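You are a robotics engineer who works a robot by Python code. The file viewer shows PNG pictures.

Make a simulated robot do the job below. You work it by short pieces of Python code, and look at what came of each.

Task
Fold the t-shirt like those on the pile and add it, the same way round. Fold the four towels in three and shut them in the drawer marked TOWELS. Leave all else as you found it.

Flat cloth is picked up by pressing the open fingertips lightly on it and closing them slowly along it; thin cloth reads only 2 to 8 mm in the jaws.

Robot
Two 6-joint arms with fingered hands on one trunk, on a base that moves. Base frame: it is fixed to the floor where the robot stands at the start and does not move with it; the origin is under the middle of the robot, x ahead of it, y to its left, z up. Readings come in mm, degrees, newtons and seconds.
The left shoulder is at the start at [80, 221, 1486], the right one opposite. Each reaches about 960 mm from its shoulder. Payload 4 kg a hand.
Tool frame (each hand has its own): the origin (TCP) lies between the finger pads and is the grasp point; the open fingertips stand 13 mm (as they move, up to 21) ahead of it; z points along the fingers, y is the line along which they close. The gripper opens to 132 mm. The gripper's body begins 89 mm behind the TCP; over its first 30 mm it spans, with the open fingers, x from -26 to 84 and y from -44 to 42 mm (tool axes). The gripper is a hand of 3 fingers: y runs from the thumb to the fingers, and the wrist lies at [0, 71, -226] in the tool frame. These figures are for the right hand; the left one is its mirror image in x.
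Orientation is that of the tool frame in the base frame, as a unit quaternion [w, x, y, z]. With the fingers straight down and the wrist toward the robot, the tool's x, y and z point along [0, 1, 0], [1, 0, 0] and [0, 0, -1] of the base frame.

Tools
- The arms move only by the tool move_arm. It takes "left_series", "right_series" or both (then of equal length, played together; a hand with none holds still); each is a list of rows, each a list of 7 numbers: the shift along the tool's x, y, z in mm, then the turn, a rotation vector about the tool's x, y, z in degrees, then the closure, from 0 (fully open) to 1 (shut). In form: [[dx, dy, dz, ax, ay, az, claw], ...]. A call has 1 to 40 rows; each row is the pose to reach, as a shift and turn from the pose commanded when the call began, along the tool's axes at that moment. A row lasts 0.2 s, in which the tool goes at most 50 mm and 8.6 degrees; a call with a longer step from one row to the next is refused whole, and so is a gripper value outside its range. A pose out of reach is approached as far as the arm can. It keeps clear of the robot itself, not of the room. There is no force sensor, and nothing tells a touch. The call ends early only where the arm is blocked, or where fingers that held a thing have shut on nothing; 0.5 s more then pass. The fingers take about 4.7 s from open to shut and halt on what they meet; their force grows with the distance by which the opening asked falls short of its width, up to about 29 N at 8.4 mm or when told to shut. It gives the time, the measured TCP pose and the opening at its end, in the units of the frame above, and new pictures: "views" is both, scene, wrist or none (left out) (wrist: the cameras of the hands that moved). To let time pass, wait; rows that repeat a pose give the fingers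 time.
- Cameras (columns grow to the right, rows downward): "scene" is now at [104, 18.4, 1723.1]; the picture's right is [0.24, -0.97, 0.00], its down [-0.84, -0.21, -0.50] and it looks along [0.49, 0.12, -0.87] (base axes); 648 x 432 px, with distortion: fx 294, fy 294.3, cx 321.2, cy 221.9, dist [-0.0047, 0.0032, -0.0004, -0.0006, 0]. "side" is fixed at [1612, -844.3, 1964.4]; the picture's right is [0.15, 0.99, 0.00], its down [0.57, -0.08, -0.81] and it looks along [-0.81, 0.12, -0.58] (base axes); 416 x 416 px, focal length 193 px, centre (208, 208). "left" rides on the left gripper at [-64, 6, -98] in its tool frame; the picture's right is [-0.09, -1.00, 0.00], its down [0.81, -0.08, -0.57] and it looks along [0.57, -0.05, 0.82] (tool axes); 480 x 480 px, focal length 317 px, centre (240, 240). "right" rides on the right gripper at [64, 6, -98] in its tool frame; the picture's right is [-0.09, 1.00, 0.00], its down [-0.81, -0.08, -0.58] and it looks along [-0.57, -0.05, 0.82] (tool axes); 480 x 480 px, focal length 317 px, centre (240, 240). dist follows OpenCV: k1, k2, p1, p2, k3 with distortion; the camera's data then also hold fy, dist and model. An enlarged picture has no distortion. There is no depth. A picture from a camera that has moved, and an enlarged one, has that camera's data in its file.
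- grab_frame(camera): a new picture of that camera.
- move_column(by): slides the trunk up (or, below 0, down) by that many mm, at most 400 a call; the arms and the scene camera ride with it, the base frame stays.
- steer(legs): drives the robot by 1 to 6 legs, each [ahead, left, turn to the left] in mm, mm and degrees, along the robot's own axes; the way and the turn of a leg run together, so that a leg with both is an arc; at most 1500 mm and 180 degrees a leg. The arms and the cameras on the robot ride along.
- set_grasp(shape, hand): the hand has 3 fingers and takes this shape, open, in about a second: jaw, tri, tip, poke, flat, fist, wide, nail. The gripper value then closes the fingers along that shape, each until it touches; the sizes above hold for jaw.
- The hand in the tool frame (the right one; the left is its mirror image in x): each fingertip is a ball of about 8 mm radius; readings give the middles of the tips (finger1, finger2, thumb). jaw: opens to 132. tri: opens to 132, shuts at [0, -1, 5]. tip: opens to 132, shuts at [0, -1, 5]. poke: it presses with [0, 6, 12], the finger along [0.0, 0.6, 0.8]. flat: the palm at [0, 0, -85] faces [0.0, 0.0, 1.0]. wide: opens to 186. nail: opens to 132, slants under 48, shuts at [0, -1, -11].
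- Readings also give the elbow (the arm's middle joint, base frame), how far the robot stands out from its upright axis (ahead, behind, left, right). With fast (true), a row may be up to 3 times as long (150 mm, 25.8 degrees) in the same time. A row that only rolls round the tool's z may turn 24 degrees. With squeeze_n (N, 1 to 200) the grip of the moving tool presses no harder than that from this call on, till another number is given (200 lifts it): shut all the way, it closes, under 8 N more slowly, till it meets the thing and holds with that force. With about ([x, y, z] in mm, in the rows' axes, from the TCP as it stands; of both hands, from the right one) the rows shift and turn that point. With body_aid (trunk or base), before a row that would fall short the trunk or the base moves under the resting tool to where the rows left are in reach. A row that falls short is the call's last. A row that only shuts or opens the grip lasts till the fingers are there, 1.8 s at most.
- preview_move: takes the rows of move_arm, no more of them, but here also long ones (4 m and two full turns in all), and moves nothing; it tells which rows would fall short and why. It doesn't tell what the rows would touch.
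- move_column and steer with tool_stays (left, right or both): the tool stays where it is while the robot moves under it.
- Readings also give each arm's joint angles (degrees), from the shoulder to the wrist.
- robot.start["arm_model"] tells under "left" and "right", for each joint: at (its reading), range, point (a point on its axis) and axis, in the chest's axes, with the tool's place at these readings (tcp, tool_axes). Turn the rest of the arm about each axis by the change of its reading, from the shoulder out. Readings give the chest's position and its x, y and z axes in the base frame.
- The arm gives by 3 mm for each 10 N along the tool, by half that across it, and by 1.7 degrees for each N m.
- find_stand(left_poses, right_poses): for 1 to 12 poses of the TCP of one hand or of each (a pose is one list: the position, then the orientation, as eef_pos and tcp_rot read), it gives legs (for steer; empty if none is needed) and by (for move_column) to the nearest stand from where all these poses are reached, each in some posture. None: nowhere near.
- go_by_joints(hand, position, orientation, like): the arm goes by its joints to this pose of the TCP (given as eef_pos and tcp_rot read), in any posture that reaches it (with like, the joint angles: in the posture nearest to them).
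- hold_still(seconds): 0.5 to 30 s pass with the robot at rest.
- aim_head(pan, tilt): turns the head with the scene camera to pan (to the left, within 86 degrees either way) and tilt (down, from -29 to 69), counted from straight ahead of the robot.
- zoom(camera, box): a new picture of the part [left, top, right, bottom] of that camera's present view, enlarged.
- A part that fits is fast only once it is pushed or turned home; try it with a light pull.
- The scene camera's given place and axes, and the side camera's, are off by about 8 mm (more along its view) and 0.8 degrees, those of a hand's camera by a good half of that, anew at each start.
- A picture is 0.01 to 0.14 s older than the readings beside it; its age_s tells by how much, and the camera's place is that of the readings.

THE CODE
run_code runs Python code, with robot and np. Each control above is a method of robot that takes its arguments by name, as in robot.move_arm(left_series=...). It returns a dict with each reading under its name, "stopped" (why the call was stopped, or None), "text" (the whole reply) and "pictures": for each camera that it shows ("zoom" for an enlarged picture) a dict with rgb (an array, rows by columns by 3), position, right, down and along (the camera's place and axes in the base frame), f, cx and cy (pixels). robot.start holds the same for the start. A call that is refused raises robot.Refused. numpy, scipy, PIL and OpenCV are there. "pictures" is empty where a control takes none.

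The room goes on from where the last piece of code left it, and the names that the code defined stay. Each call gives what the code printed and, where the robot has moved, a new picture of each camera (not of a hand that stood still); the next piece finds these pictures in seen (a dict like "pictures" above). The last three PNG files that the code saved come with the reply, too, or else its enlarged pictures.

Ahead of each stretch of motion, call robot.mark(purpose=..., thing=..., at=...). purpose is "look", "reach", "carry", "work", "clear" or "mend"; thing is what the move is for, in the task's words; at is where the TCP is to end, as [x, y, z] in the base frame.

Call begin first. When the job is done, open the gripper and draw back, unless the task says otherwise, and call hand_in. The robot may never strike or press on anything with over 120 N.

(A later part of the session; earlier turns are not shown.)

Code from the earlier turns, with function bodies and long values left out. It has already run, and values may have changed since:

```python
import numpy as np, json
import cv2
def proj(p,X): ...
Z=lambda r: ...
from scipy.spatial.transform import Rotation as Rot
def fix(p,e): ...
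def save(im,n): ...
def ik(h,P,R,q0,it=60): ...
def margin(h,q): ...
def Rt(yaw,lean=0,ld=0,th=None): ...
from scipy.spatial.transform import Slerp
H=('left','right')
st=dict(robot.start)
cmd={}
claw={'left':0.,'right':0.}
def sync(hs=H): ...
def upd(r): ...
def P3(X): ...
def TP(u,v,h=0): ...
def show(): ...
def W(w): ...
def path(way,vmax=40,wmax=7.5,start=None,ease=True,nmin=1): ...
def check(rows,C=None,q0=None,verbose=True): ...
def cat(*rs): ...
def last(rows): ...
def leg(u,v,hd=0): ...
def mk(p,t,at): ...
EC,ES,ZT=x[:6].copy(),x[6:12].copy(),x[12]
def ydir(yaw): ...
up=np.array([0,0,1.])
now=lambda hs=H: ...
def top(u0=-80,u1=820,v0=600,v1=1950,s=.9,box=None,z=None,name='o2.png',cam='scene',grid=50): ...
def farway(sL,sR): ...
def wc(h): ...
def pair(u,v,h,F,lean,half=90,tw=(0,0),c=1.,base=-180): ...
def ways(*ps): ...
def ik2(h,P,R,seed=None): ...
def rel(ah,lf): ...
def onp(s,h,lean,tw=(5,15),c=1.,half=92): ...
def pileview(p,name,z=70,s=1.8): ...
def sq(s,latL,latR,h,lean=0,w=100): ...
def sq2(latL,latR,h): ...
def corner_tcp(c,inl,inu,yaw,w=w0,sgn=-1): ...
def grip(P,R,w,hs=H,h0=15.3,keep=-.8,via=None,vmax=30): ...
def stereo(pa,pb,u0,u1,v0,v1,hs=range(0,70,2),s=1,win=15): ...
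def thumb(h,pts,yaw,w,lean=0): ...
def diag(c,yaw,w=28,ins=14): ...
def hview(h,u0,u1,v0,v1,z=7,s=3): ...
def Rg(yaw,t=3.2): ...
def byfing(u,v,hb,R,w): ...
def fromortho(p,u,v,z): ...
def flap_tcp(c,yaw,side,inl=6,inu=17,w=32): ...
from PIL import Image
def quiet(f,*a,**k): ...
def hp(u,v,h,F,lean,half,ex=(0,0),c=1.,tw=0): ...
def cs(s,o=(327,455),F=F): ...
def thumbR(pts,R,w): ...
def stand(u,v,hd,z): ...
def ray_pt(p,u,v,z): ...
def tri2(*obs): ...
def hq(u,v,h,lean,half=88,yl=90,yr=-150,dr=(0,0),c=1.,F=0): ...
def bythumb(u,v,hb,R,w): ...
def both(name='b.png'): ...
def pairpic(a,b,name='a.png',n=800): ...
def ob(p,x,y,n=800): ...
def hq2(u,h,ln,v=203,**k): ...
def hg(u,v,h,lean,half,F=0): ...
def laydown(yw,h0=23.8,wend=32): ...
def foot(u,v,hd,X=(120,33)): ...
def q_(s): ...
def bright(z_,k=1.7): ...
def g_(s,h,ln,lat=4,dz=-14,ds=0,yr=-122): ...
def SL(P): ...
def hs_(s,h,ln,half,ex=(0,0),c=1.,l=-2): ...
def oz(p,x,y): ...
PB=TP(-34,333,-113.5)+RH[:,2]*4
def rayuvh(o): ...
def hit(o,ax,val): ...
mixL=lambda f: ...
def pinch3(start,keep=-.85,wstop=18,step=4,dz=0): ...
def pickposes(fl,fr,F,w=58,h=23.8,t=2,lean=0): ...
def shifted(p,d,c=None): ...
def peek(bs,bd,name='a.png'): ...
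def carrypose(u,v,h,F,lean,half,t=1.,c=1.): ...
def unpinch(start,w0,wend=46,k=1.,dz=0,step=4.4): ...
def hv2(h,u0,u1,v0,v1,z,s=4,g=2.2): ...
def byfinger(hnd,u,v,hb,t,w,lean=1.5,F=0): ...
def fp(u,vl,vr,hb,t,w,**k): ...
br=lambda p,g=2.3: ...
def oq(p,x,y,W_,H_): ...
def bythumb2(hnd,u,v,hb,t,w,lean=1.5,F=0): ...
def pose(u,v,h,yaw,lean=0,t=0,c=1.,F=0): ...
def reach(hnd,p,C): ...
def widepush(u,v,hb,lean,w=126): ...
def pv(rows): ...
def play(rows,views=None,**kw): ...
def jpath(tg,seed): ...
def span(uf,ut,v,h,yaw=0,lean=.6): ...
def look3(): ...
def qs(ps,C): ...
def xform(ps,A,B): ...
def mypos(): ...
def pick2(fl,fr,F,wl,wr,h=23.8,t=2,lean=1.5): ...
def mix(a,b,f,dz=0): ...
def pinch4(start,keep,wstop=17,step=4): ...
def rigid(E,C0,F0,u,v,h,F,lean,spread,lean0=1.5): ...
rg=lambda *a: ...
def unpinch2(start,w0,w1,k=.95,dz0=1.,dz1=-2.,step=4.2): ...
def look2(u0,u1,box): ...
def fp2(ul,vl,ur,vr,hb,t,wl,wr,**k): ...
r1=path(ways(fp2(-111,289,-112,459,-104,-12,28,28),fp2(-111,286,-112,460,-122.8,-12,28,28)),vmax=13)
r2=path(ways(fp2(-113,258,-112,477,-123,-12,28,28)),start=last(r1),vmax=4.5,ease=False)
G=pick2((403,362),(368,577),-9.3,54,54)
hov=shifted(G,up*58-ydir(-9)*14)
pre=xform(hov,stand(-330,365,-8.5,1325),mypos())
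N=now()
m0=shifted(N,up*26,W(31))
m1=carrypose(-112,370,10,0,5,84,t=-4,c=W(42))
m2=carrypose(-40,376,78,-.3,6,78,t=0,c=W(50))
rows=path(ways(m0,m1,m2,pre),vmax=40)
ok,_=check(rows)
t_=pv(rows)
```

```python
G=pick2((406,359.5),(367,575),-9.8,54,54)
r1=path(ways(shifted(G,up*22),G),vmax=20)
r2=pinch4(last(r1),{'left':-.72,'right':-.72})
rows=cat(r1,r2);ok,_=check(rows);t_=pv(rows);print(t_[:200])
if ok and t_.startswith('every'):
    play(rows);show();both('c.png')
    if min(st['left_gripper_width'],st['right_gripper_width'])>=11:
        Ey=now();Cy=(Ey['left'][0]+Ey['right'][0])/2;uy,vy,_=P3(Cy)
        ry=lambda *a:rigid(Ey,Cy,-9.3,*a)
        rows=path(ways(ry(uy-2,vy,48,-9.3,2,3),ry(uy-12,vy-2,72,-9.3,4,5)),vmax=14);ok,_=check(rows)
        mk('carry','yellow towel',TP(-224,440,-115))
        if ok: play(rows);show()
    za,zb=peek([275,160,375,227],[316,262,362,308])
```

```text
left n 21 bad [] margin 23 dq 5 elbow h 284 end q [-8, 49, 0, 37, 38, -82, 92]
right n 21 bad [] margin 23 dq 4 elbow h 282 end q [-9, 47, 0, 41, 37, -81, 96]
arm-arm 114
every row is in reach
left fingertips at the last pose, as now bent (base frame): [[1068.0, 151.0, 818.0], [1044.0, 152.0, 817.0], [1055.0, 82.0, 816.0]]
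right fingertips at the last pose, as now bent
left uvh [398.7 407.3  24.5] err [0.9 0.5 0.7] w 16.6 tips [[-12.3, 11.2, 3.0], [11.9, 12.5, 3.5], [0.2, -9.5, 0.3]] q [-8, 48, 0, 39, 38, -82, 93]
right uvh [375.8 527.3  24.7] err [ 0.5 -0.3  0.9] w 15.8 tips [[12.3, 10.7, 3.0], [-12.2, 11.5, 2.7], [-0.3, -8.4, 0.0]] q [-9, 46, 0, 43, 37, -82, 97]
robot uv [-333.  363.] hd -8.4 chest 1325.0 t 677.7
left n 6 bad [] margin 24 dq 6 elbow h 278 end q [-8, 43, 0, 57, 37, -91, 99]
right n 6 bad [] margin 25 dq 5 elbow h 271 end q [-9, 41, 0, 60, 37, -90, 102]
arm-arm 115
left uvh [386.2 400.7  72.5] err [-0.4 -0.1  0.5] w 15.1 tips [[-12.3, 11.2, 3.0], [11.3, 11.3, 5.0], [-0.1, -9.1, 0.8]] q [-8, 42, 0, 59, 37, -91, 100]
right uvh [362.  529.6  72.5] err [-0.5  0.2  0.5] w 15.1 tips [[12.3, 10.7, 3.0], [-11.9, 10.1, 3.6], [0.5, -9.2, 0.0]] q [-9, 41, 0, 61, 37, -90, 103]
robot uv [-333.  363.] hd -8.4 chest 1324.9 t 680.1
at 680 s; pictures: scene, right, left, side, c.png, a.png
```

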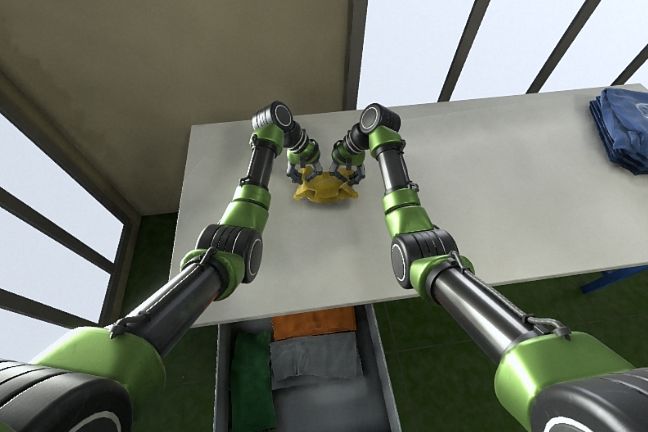

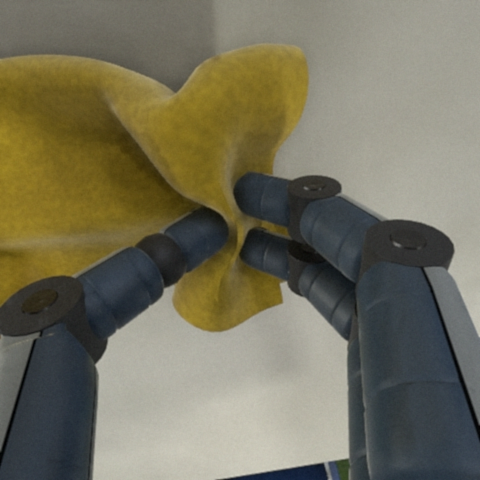

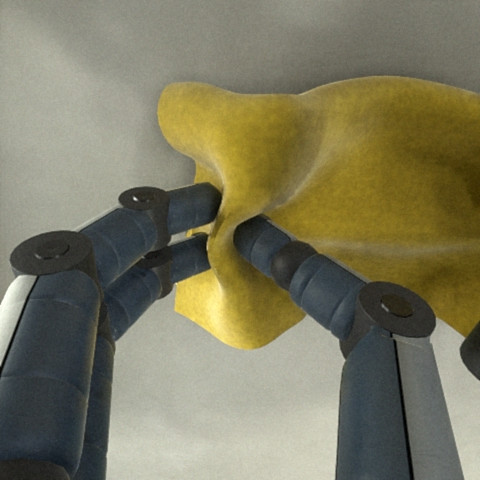

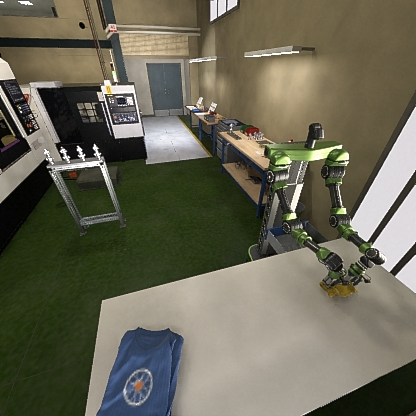

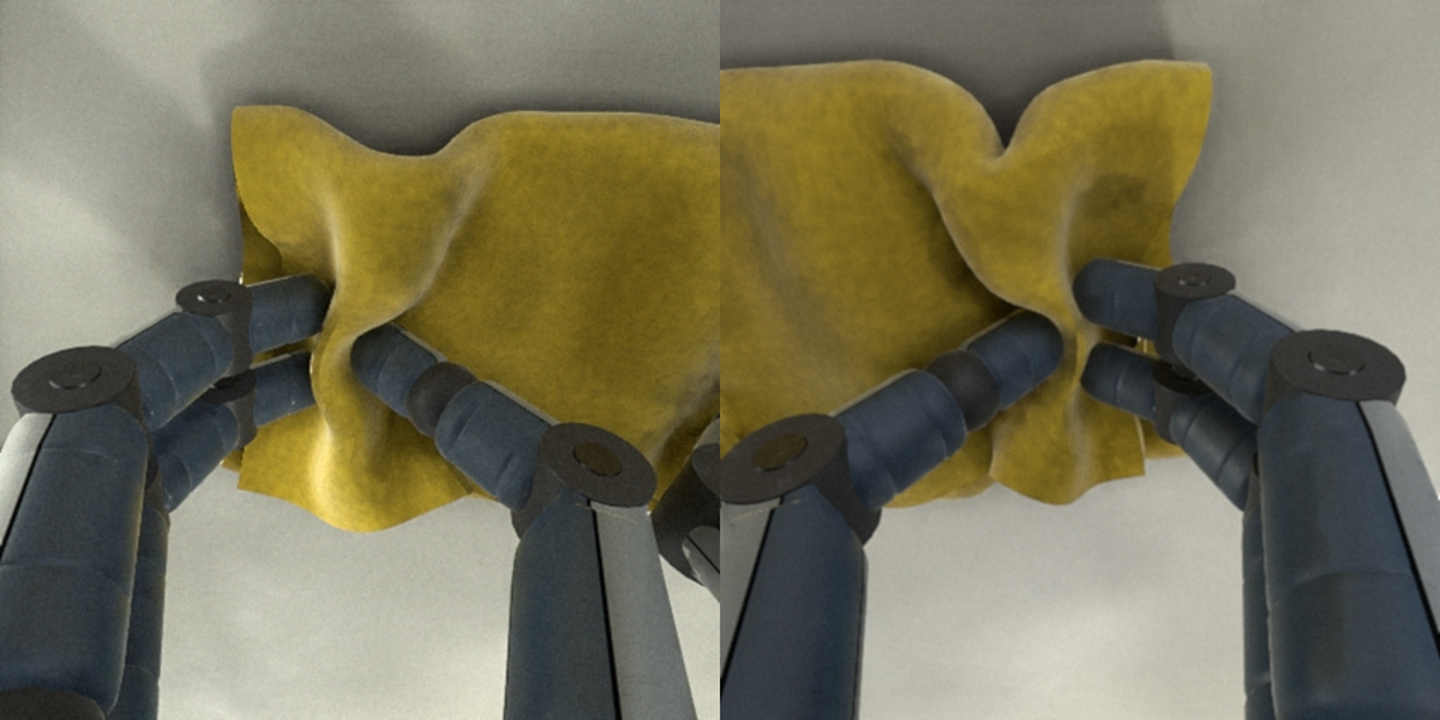

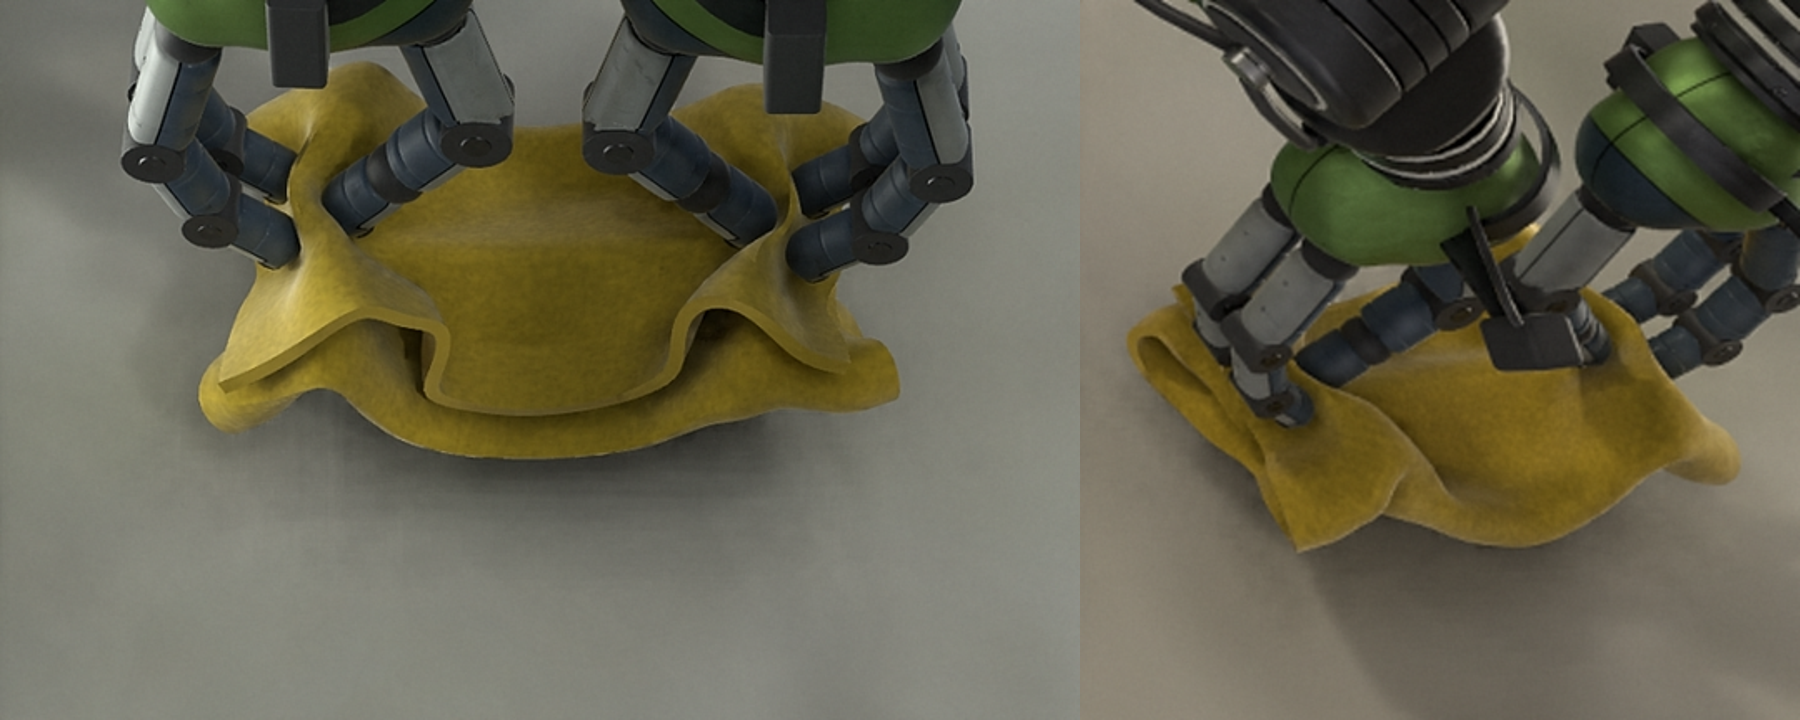

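```python
print(P3(PB))
for (ru,rv) in ((-640,425),(-660,430),(-660,400)):
    C=stand(ru,rv,0,1325);c,Rc=C
    print(ru,rv,qs([ry(-215,378,60,0,8,8),ry(-225,378,-115,0,1,8)],C))
    for p in (pose(-385,333,-60,10,55),pose(-380,333,-92,0,62),pose(-334,333,-115,0,62),pose(-30,333,-115,0,62)):
        q,e=ik('left',Rc.T@(p[0]-c),Rc.T@p[1],np.array([-60,-25,0,100,-20,-60,70.]));print('   ',round(e),q.round(0).tolist(),round(margin('left',q)))
```

```text
[ -30.468  333.    -115.378]
-640 425 [(0, -5, 124, -102), (0, -1, 120, -94), (0, -6, 96, -85), (0, -3, 92, -75)]
    0 [-74.0, -40.0, 0.0, 121.0, -14.0, -71.0, 84.0] 26
    0 [-83.0, -36.0, 0.0, 111.0, -23.0, -73.0, 89.0] 24
    0 [-64.0, -33.0, 0.0, 105.0, -22.0, -64.0, 72.0] 33
    0 [-19.0, 3.0, 0.0, 75.0, -8.0, -58.0, 22.0] 57
-660 430 [(0, -2, 121, -103), (0, 1, 117, -94), (0, -3, 93, -85), (0, 0, 89, -75)]
    0 [-65.0, -40.0, 0.0, 121.0, -12.0, -69.0, 74.0] 26
    0 [-74.0, -36.0, 0.0, 111.0, -22.0, -70.0, 81.0] 30
    0 [-56.0, -32.0, 0.0, 105.0, -21.0, -62.0, 64.0] 34
    0 [-18.0, 6.0, 0.0, 72.0, -8.0, -58.0, 21.0] 57
-660 400 [(0, -1, 120, -100), (0, 0, 119, -96), (0, -2, 92, -82), (0, -1, 91, -78)]
    0 [-70.0, -35.0, 0.0, 119.0, -12.0, -73.0, 79.0] 28
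    0 [-77.0, -32.0, 0.0, 109.0, -22.0, -73.0, 83.0] 30
    0 [-62.0, -29.0, 0.0, 103.0, -21.0, -65.0, 69.0] 37
    0 [-22.0, 8.0, 0.0, 70.0, -9.0, -58.0, 25.0] 57
at 680 s; pictures: none, as the robot has not moved
```

```python
rows=path(ways(ry(uy-55,vy-9,102,-9.3,7,8)),vmax=22);ok,_=check(rows)
play(rows)
upd(robot.steer(legs=[leg(-665,420,0)]));sync();show()
way=ways(ry(-130,396,96,0,8,8),ry(-205,381,50,0,6,8),ry(-221,378,-20,0,3,8),ry(-224,378,-75,0,1.5,8),ry(-224.5,378,-114.5,0,1,8))
rows=path(way,vmax=34);ok,_=check(rows);t_=pv(rows);print(t_[:200])
print([P3((a[0]+b[0])/2).round(0).tolist() for a,b in zip(rows['left'],rows['right'])])
if ok and t_.startswith('every'):
    play(rows);show()
    za,zb=peek([250,250,380,337],[275,205,335,265])
    both('c.png')
```

```text
left n 5 bad [] margin 17 dq 7 elbow h 235 end q [-9, 33, 0, 79, 37, -98, 105]
right n 5 bad [] margin 19 dq 6 elbow h 231 end q [-10, 32, 0, 80, 36, -96, 108]
arm-arm 125
left uvh [  8.9 347.9 102.4] err [0. 0. 0.] w 15.1 tips [[-12.5, 11.6, 3.1], [11.3, 11.3, 5.0], [-0.8, -9.3, 1.3]] q [-9, 33, 0, 79, 37, -98, 105]
right uvh [  4.2 484.8 102. ] err [0. 0. 0.] w 14.8 tips [[12.3, 9.8, 2.8], [-11.9, 10.1, 3.6], [0.5, -9.2, 0.0]] q [-10, 32, 0, 81, 36, -97, 108]
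robot uv [-662.  418.] hd 0.2 chest 1324.9 t 684.5
left n 14 bad [] margin 10 dq 8 elbow h 151 end q [-8, -3, 0, 94, 38, -85, 95]
right n 14 bad [] margin 14 dq 7 elbow h 152 end q [-20, -1, 0, 91, 36, -76, 106]
arm-arm 130
every row is in reach
left fingertips at the last pose, as now bent (base frame): [[437.0, 132.0, 680.0], [413.0, 129.0, 679.0], [428.0, 110.0, 681.0]]
right fingertips at the last pose, as now bent (
[[-4.0, 415.0, 102.0], [-30.0, 411.0, 102.0], [-63.0, 406.0, 101.0], [-94.0, 402.0, 99.0], [-124.0, 397.0, 97.0], [-155.0, 391.0, 89.0], [-186.0, 385.0, 71.0], [-205.0, 381.0, 49.0], [-215.0, 379.0, 20.0], [-220.0, 378.0, -14.0], [-223.0, 378.0, -47.0], [-224.0, 378.0, -79.0], [-224.0, 378.0, -104.0], [-224.0, 378.0, -115.0]]
left uvh [-223.6  309.5 -114. ] err [-0.5 -0.2  0.5] w 15.1 tips [[-12.5, 11.6, 3.1], [11.3, 11.3, 5.0], [-0.8, -9.3, 1.3]] q [-8, -4, 0, 94, 38, -85, 95]
right uvh [-225.7  446.3 -114.7] err [ 0.1  0.4 -0.2] w 14.4 tips [[12.3, 9.8, 2.8], [-11.9, 10.1, 3.6], [0.5, -9.2, 0.0]] q [-21, -1, 0, 91, 36, -76, 106]
robot uv [-662.  418.] hd 0.2 chest 1325.0 t 688.6
at 689 s; pictures: scene, right, left, side, a.png, c.png
```

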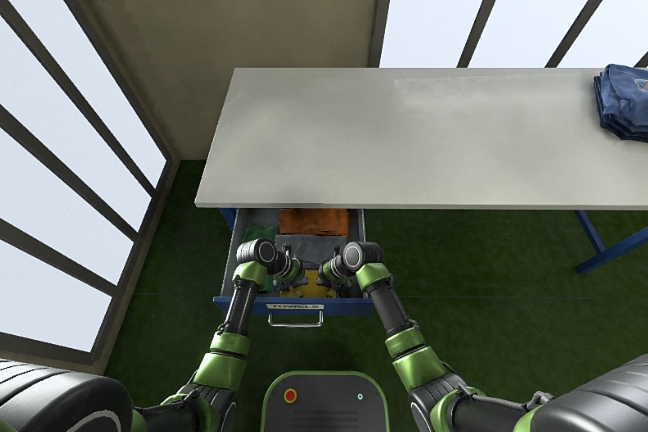

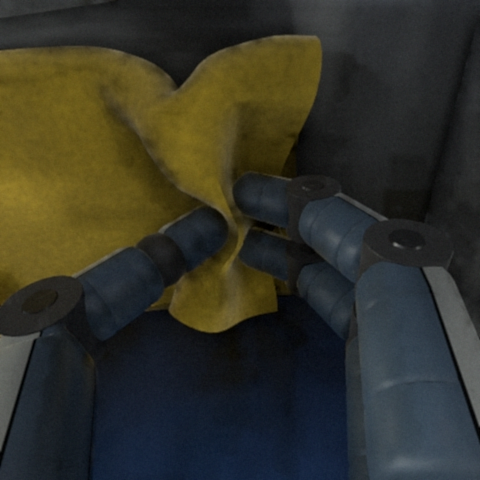

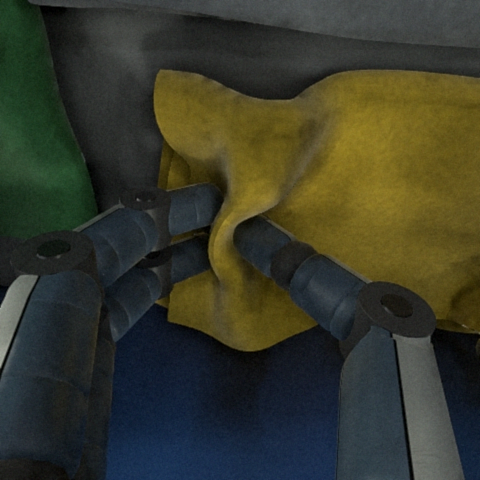

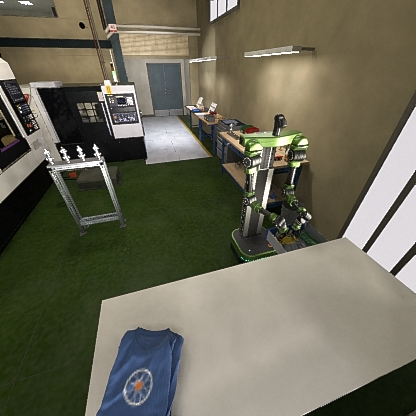

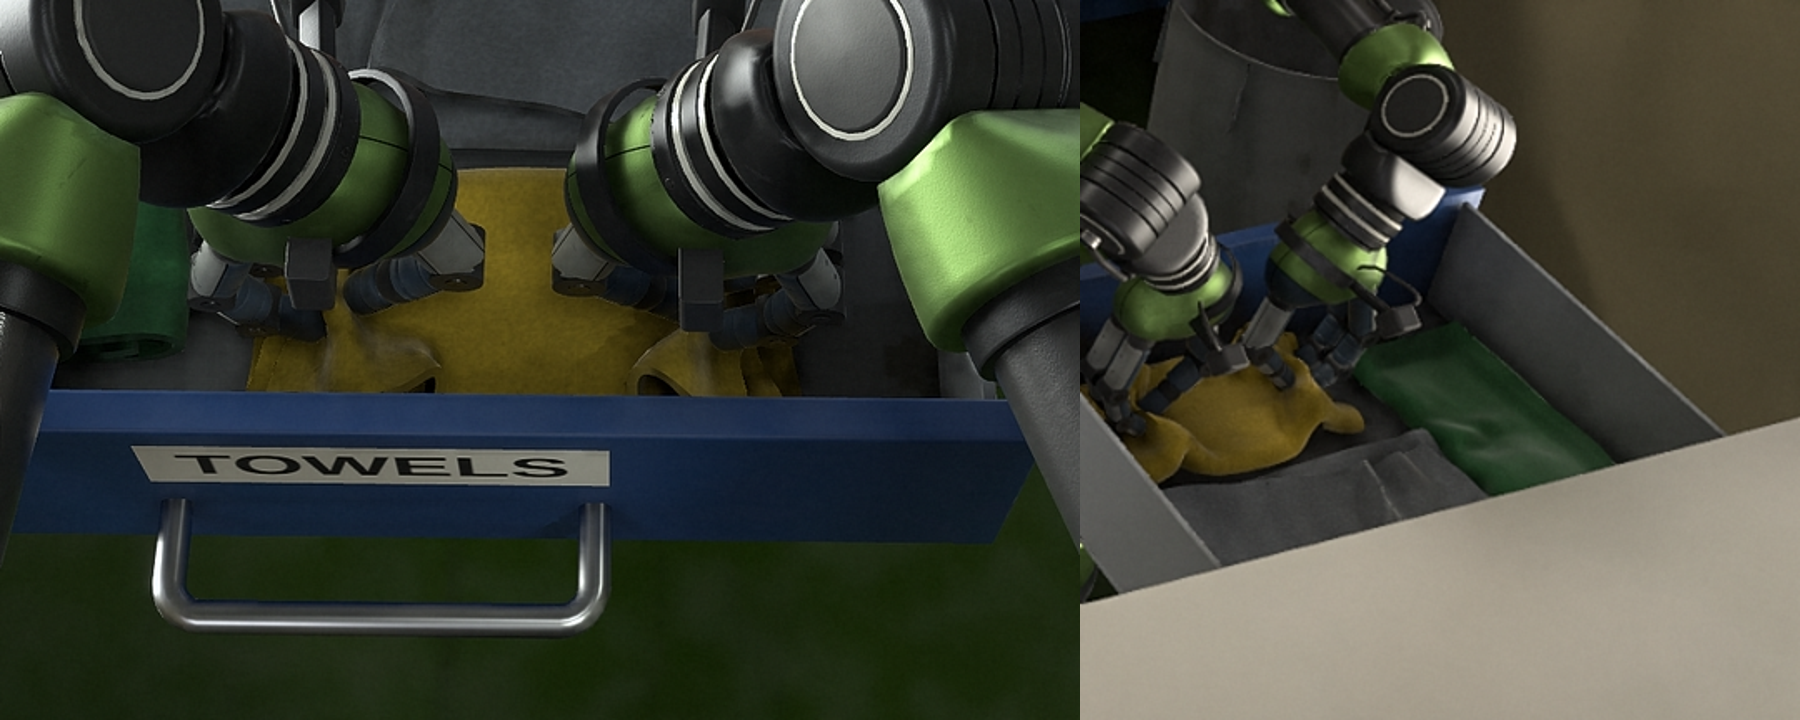

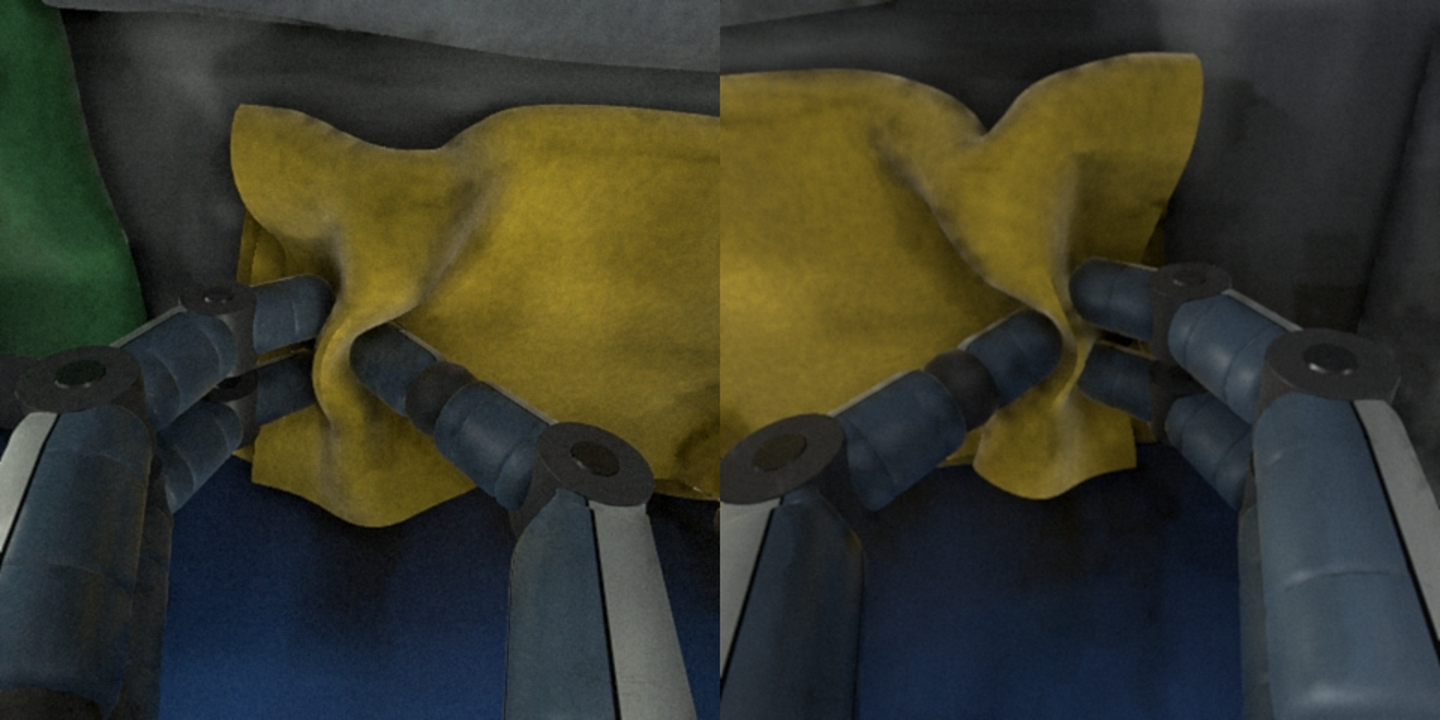

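```python
r1=unpinch2(now(),{'left':15,'right':14.5},{'left':48,'right':45},dz0=.5,dz1=-1.5)
r1={h:[(P+ydir(0)*3*min(1,i/3),R,c) for i,(P,R,c) in enumerate(r1[h])] for h in H}
mk('work','yellow towel',r1['right'][-1][0])
play(r1);show()
look2(-300,-150,[250,255,370,320])
```

```text
left uvh [-219.7  293.3 -116.1] err [ 0.2  0.4 -0.1] w 46.8 tips [[-11.0, 29.2, 4.9], [12.2, 30.9, 5.3], [-0.1, -32.7, 4.0]] q [-5, -3, 0, 93, 38, -86, 93]
right uvh [-222.3  460.6 -116.9] err [ 0.6  0.7 -0.9] w 33.8 tips [[11.7, 18.6, 1.9], [-12.0, 20.3, 1.9], [0.1, -17.4, -0.8]] q [-18, -1, 0, 91, 36, -77, 104]
robot uv [-662.  418.] hd 0.2 chest 1324.9 t 691.1
at 691 s; pictures: scene, right, left, side, a.png
```

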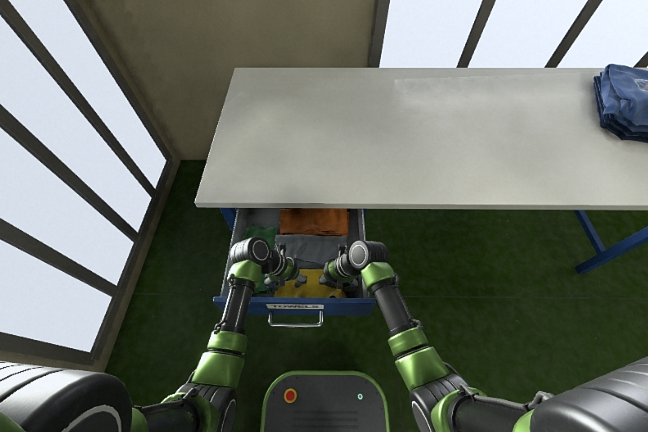

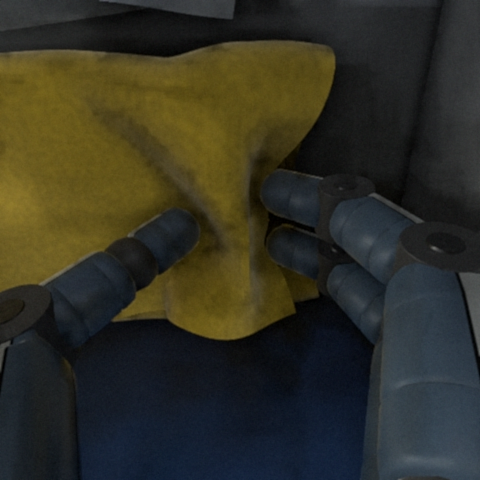

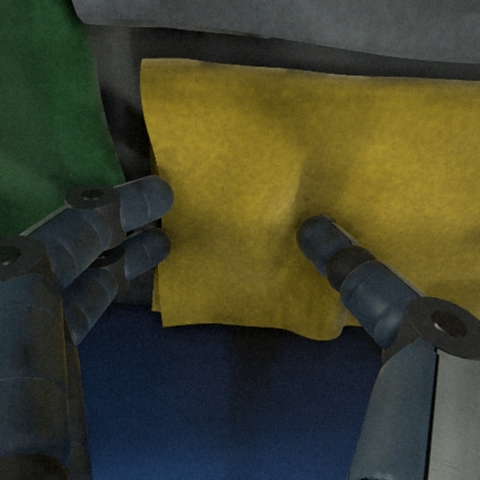

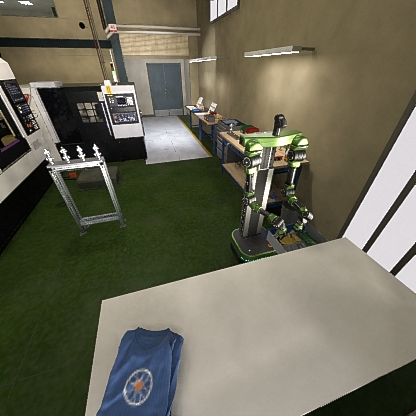

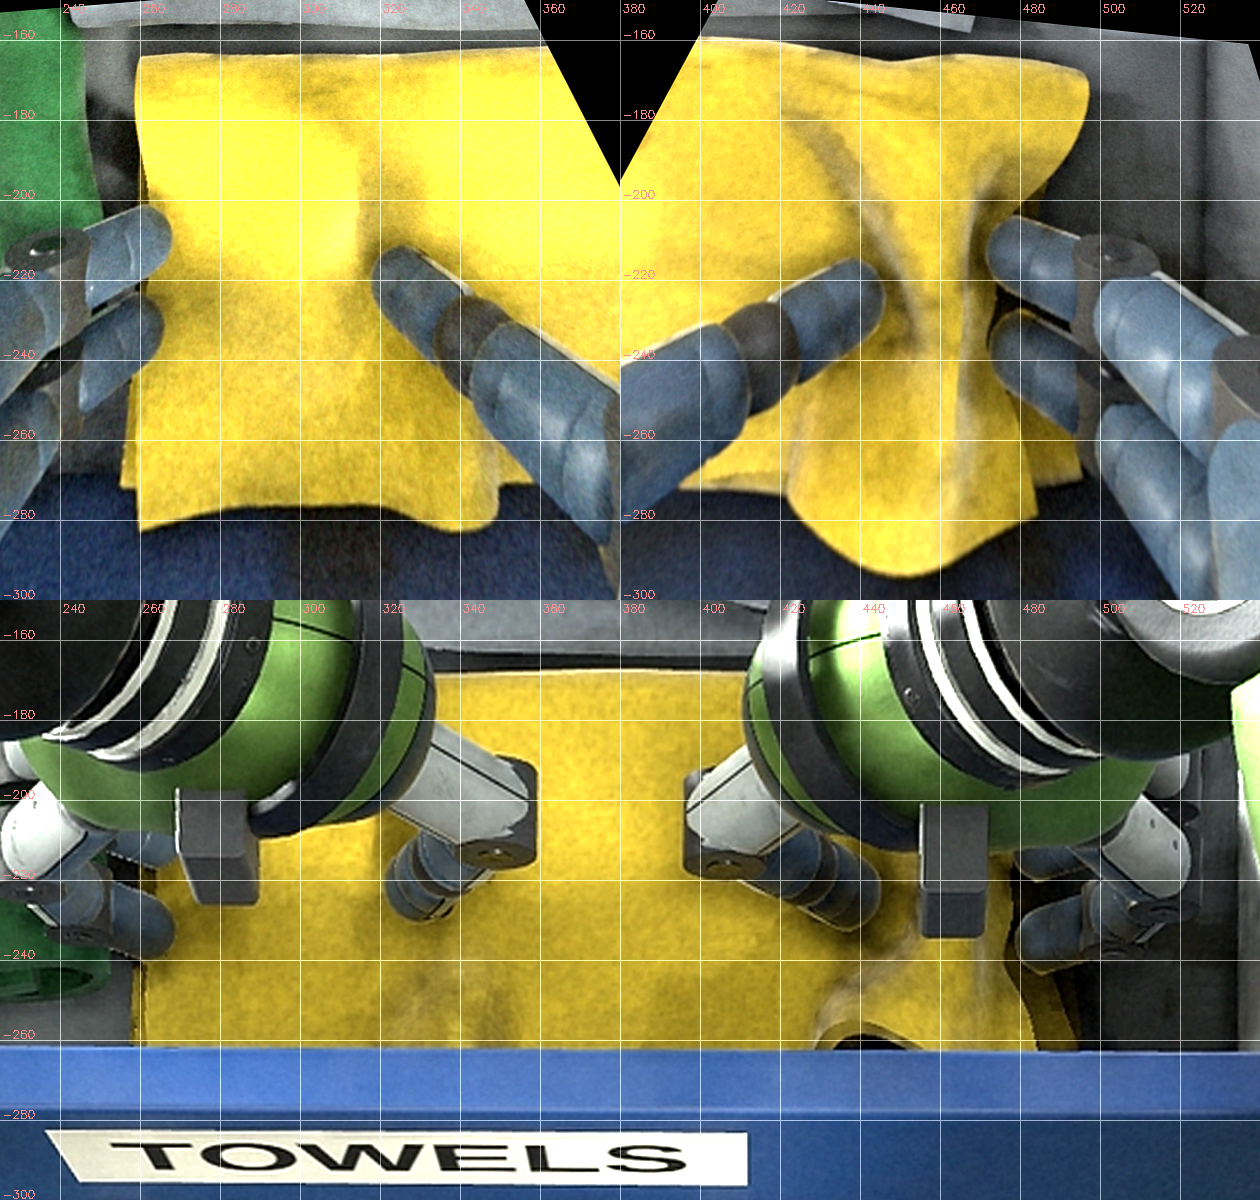

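```python
N=now();P,R,c=N['right'];yv=ydir(-90)
r1={'right':[(P+up*.5,R,W(49)),(P+up*1,R,W(52)),(P+up*1,R,W(54))],'left':[N['left']]*3}
E=last(r1)
r2=path(ways({'left':(E['left'][0]+up*55+ydir(0)*8,E['left'][1],W(48)),'right':(E['right'][0]+up*55+ydir(0)*8,E['right'][1],W(54))}),start=E,vmax=22)
mk('clear','yellow towel',r2['right'][-1][0])
play(cat(r1,r2));show()
look2(-300,-150,[250,255,370,320])
```

```text
left uvh [-211.8  293.9  -61.4] err [ 0.2 -0.2 -0.4] w 47.5 tips [[-11.9, 32.6, 5.6], [11.8, 32.3, 5.1], [-0.1, -32.7, 4.0]] q [-5, -2, 0, 101, 38, -93, 98]
right uvh [-215.3  460.9  -60.6] err [-0.3  0.2 -0.6] w 53.6 tips [[12.3, 33.8, 4.7], [-11.9, 34.5, 4.4], [-0.8, -37.1, 3.7]] q [-18, -1, 0, 100, 35, -85, 109]
robot uv [-662.  418.] hd 0.2 chest 1325.0 t 694.0
at 694 s; pictures: scene, right, left, side, a.png
```

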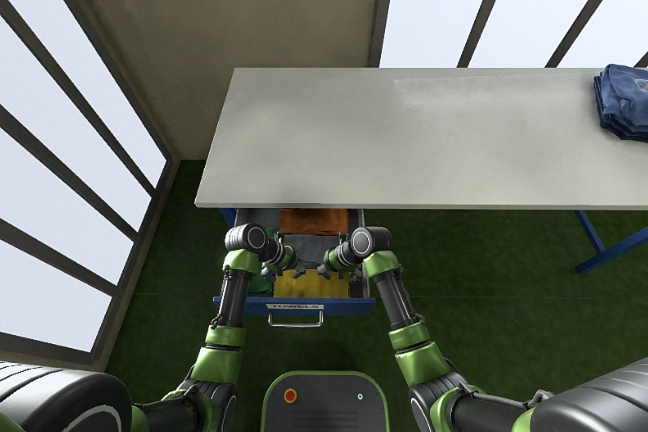

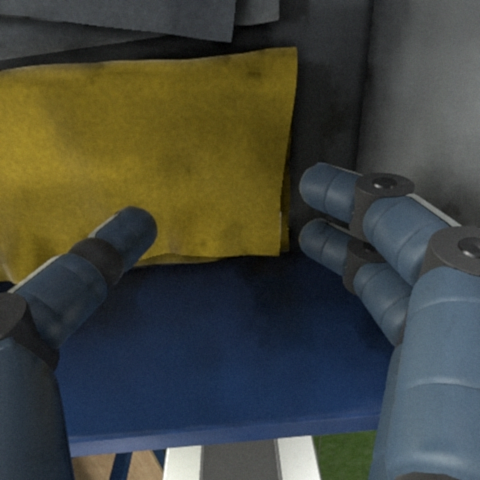

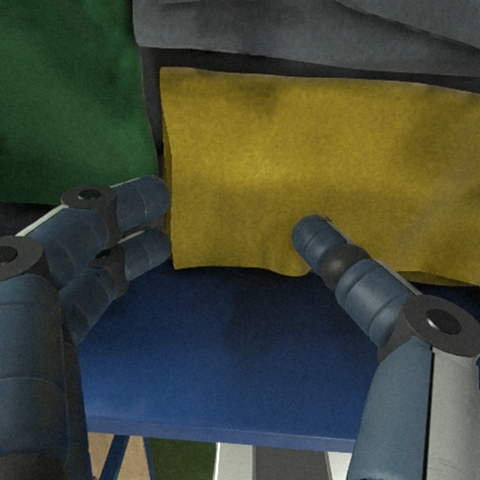

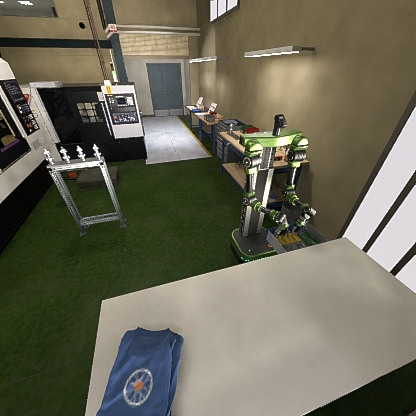

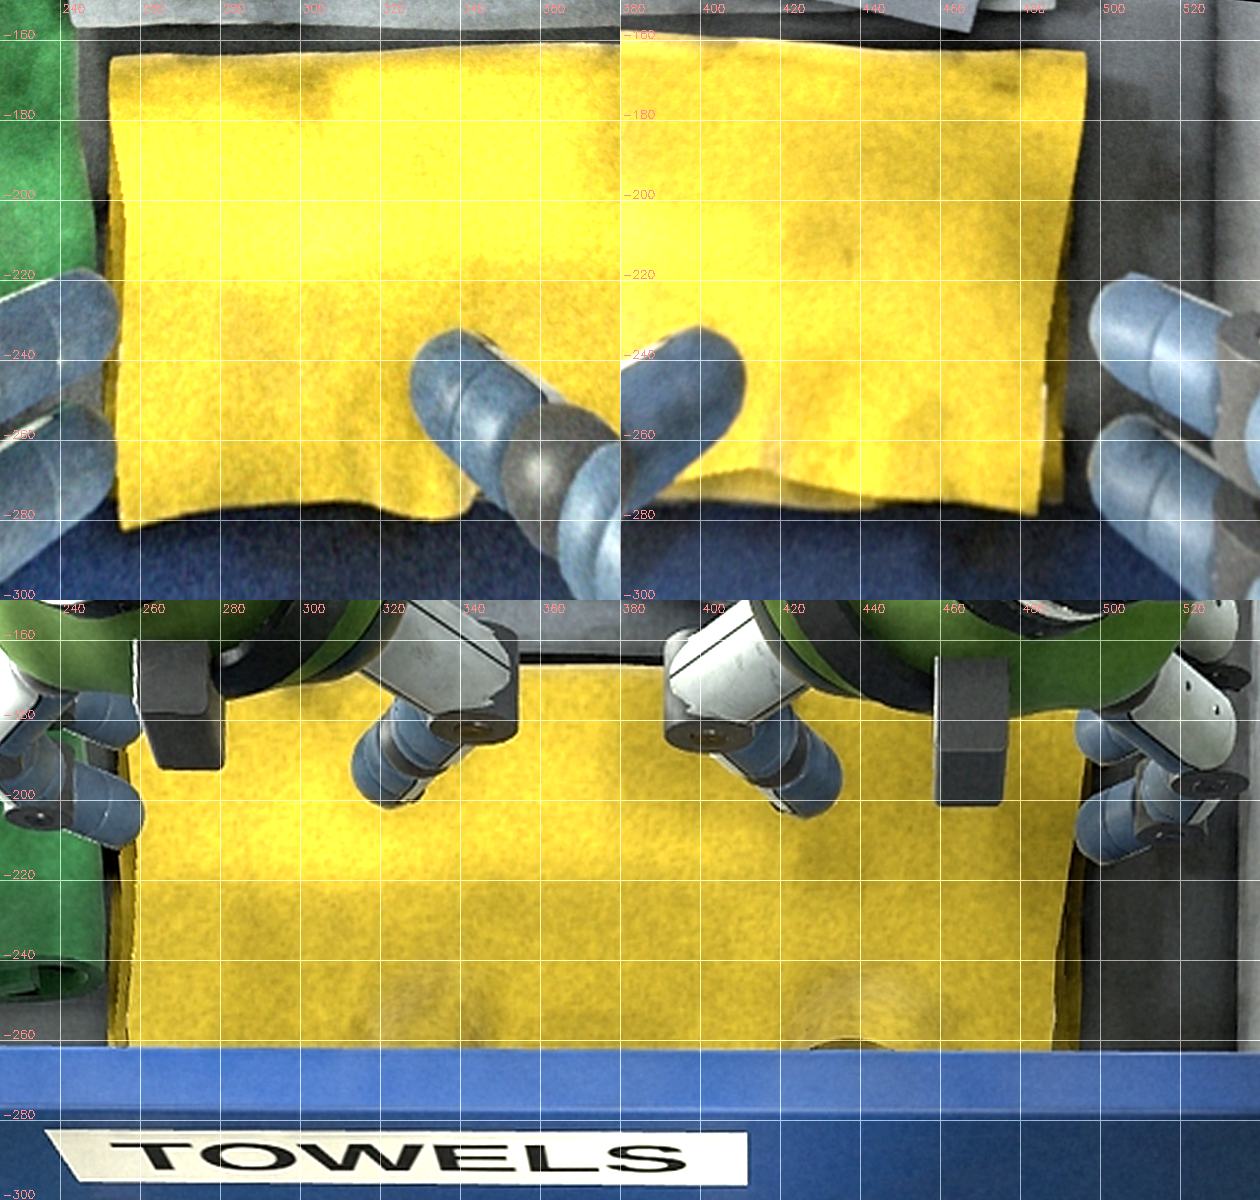

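```python
RH=Rt(0,62,0);Pg=PB-ydir(0)*303
sl=Slerp([0,1],Rot.from_matrix([cmd['left'][1],RH]));Rl=lambda f:sl(f).as_matrix()
wayL=[(TP(-214,298,-5),Rl(.1),W(46)),(TP(-270,315,32),Rl(.42),W(42)),(TP(-345,330,5),Rl(.75),W(38)),(TP(-374,333,-55),Rl(.96),W(36)),(Pg-RH[:,2]*40,RH,W(36))]
wayR=[pose(-214,470,-5,-90,4,1,W(54)),pose(-212,540,55,-90,7,0,W(54)),pose(-205,610,75,-90,10,0,W(54)),pose(-200,650,80,-90,12,0,W(54)),pose(-200,655,80,-90,12,0,W(54))]
r1=path({'left':wayL,'right':wayR},vmax=36)
r2=path({'left':[(Pg,RH,W(36))]},start=last(r1),vmax=16)
r3={'left':[(Pg,RH,W(w)) for w in (28,20,12,4,0)]}
r4=path({'left':[(PB,RH,1.)]},start={'left':r3['left'][-1]},vmax=25)
ok,res=check(r1);check(cat(r2,r3,r4),q0=res)
print(pv(r1)[:300])
print([P3(P+R@[0,-28,4]).round(0).tolist() for P,R,c in r1['left']])
print([P3(P+R@[0,28,4]).round(0).tolist() for P,R,c in r1['left']])
print([P3(P+R@[0,-58,-45]).round(0).tolist() for P,R,c in r1['left']])
print(pv({'left':r1['left'][::2]+r2['left']+r4['left'][::2]})[:300])
```

```text
left n 17 bad [] margin 10 dq 7 elbow h 151 end q [-70, -34, 0, 109, -22, -69, 77]
right n 17 bad [] margin 1 dq 5 elbow h 152 end q [14, 0, 0, 122, 46, -114, 94]
arm-arm 159
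left n 25 bad [] margin 32 dq 6 elbow h 151 end q [-19, 7, 0, 71, -8, -58, 22]
every row is in reach
left fingertips at the last pose, as now bent (base frame): [[308.0, 64.0, 726.0], [304.0, 88.0, 727.0], [275.0, 71.0, 670.0]]
right fingertips at the last pose, as now bent (base frame): [[520.0, -251.0, 874.0], [497.0, -255.0, 869.0], [498.0, -182.0, 873.0]]
[[-213.0, 322.0, -53.0], [-216.0, 324.0, -24.0], [-220.0, 326.0, -7.0], [-231.0, 329.0, 4.0], [-246.0, 331.0, 11.0], [-263.0, 334.0, 16.0], [-279.0, 335.0, 16.0], [-295.0, 337.0, 13.0], [-313.0, 338.0, 8.0], [-331.0, 339.0, -0.0], [-347.0, 340.0, -9.0], [-360.0, 339.0, -20.0], [-372.0, 338.0, -36.0], [-382.0, 336.0, -58.0], [-384.0, 334.0, -85.0], [-381.0, 333.0, -111.0], [-378.0, 333.0, -123.0]]
[[-211.0, 266.0, -50.0], [-210.0, 268.0, -19.0], [-210.0, 272.0, 2.0], [-216.0, 276.0, 16.0], [-227.0, 281.0, 28.0], [-240.0, 286.0, 36.0], [-254.0, 292.0, 41.0], [-267.0, 298.0, 41.0], [-283.0, 304.0, 40.0], [-299.0, 310.0, 35.0], [-315.0, 315.0, 29.0], [-328.0, 320.0, 22.0], [-341.0, 324.0, 9.0], [-352.0, 328.0, -12.0], [-357.0, 331.0, -36.0], [-354.0, 333.0, -62.0], [-352.0, 333.0, -74.0]]
[[-216.0, 355.0, -6.0], [-222.0, 358.0, 22.0], [-233.0, 362.0, 37.0], [-249.0, 365.0, 44.0], [-270.0, 368.0, 49.0], [-292.0, 370.0, 49.0], [-314.0, 370.0, 46.0], [-335.0, 370.0, 39.0], [-357.0, 368.0, 30.0], [-378.0, 366.0, 18.0], [-398.0, 363.0, 4.0], [-413.0, 357.0, -11.0], [-427.0, 351.0, -31.0], [-438.0, 345.0, -57.0], [-442.0, 337.0, -86.0], [-438.0, 334.0, -114.0], [-436.0, 333.0, -127.0]]
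every row is in reach
left fingertips at the last pose, as now bent (base frame): [[642.0, 117.0, 708.0], [638.0, 140.0, 708.0], [609.0, 124.0, 651.0]]
at 694 s; pictures: scene, side
```

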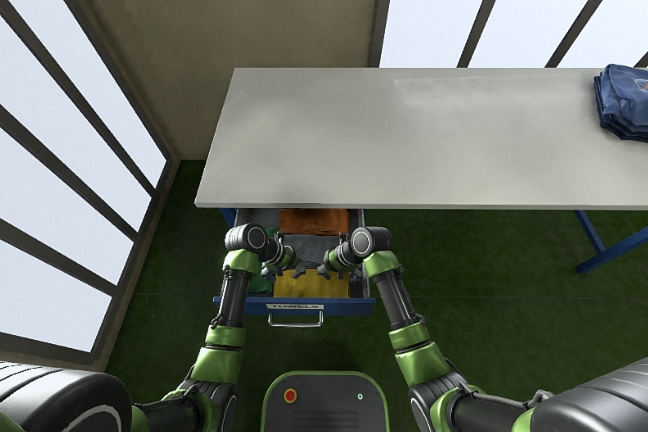

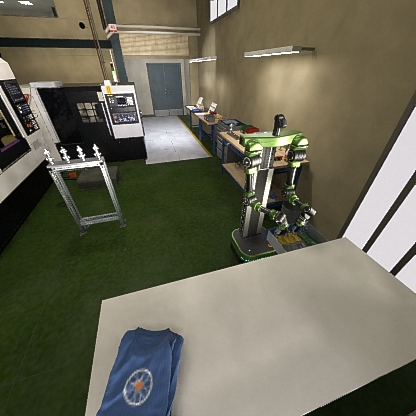

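```python
wayR=[pose(-214,470,-5,-90,4,1,W(54)),pose(-208,535,45,-90,8,0,W(54)),pose(-198,595,55,-90,12,0,W(54)),pose(-192,625,55,-90,14,0,W(54)),pose(-190,630,55,-90,14,0,W(54))]
r1=path({'left':wayL,'right':wayR},vmax=36);ok,res=check(r1);t_=pv(r1);print(t_[:120])
if ok and t_.startswith('every'):
    mk('reach','drawer marked TOWELS',Pg)
    play(r1);show()
    za=fix(Z(robot.zoom(camera='scene',box=[200,195,400,335])),EC)
    Image.fromarray(br(za,1.6)).resize((1296,864),Image.BICUBIC).save('a.png')
    pl=wc('left');im=np.ascontiguousarray(pl['rgb']).copy()
    for v_ in range(265,405,10):
        x=proj(pl,[TP(-337,v_,-113.5)])[0];cv2.circle(im,(int(x[0]),int(x[1])),2,(255,0,0),-1)
    Image.fromarray(im).resize((800,800)).save('c.png')
```

```text
left n 17 bad [] margin 10 dq 7 elbow h 151 end q [-70, -34, 0, 109, -22, -69, 77]
right n 17 bad [] margin 9 dq 5 elbow h 151 end q [10, -2, 0, 119, 44, -106, 92]
arm-arm 159
every row is in reach
left fingertips at the last pose, as now bent (base frame): [[308.0, 64.0, 726.0], [304.0, 88.0, 7
left uvh [-369.3  332.7  -96.6] err [-0.5  0.2 -0. ] w 36.0 tips [[-11.5, 26.1, 4.6], [13.0, 25.7, 4.2], [0.8, -27.0, 4.4]] q [-71, -34, 0, 109, -22, -70, 78]
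right uvh [-190.5  629.7   53.7] err [-0.6  0.2 -1.3] w 53.6 tips [[12.3, 33.8, 4.7], [-11.9, 34.5, 4.4], [-0.8, -37.1, 3.7]] q [10, -3, 0, 120, 44, -106, 92]
robot uv [-662.  418.] hd 0.2 chest 1325.0 t 698.0
at 698 s; pictures: scene, right, left, side, a.png, c.png
```

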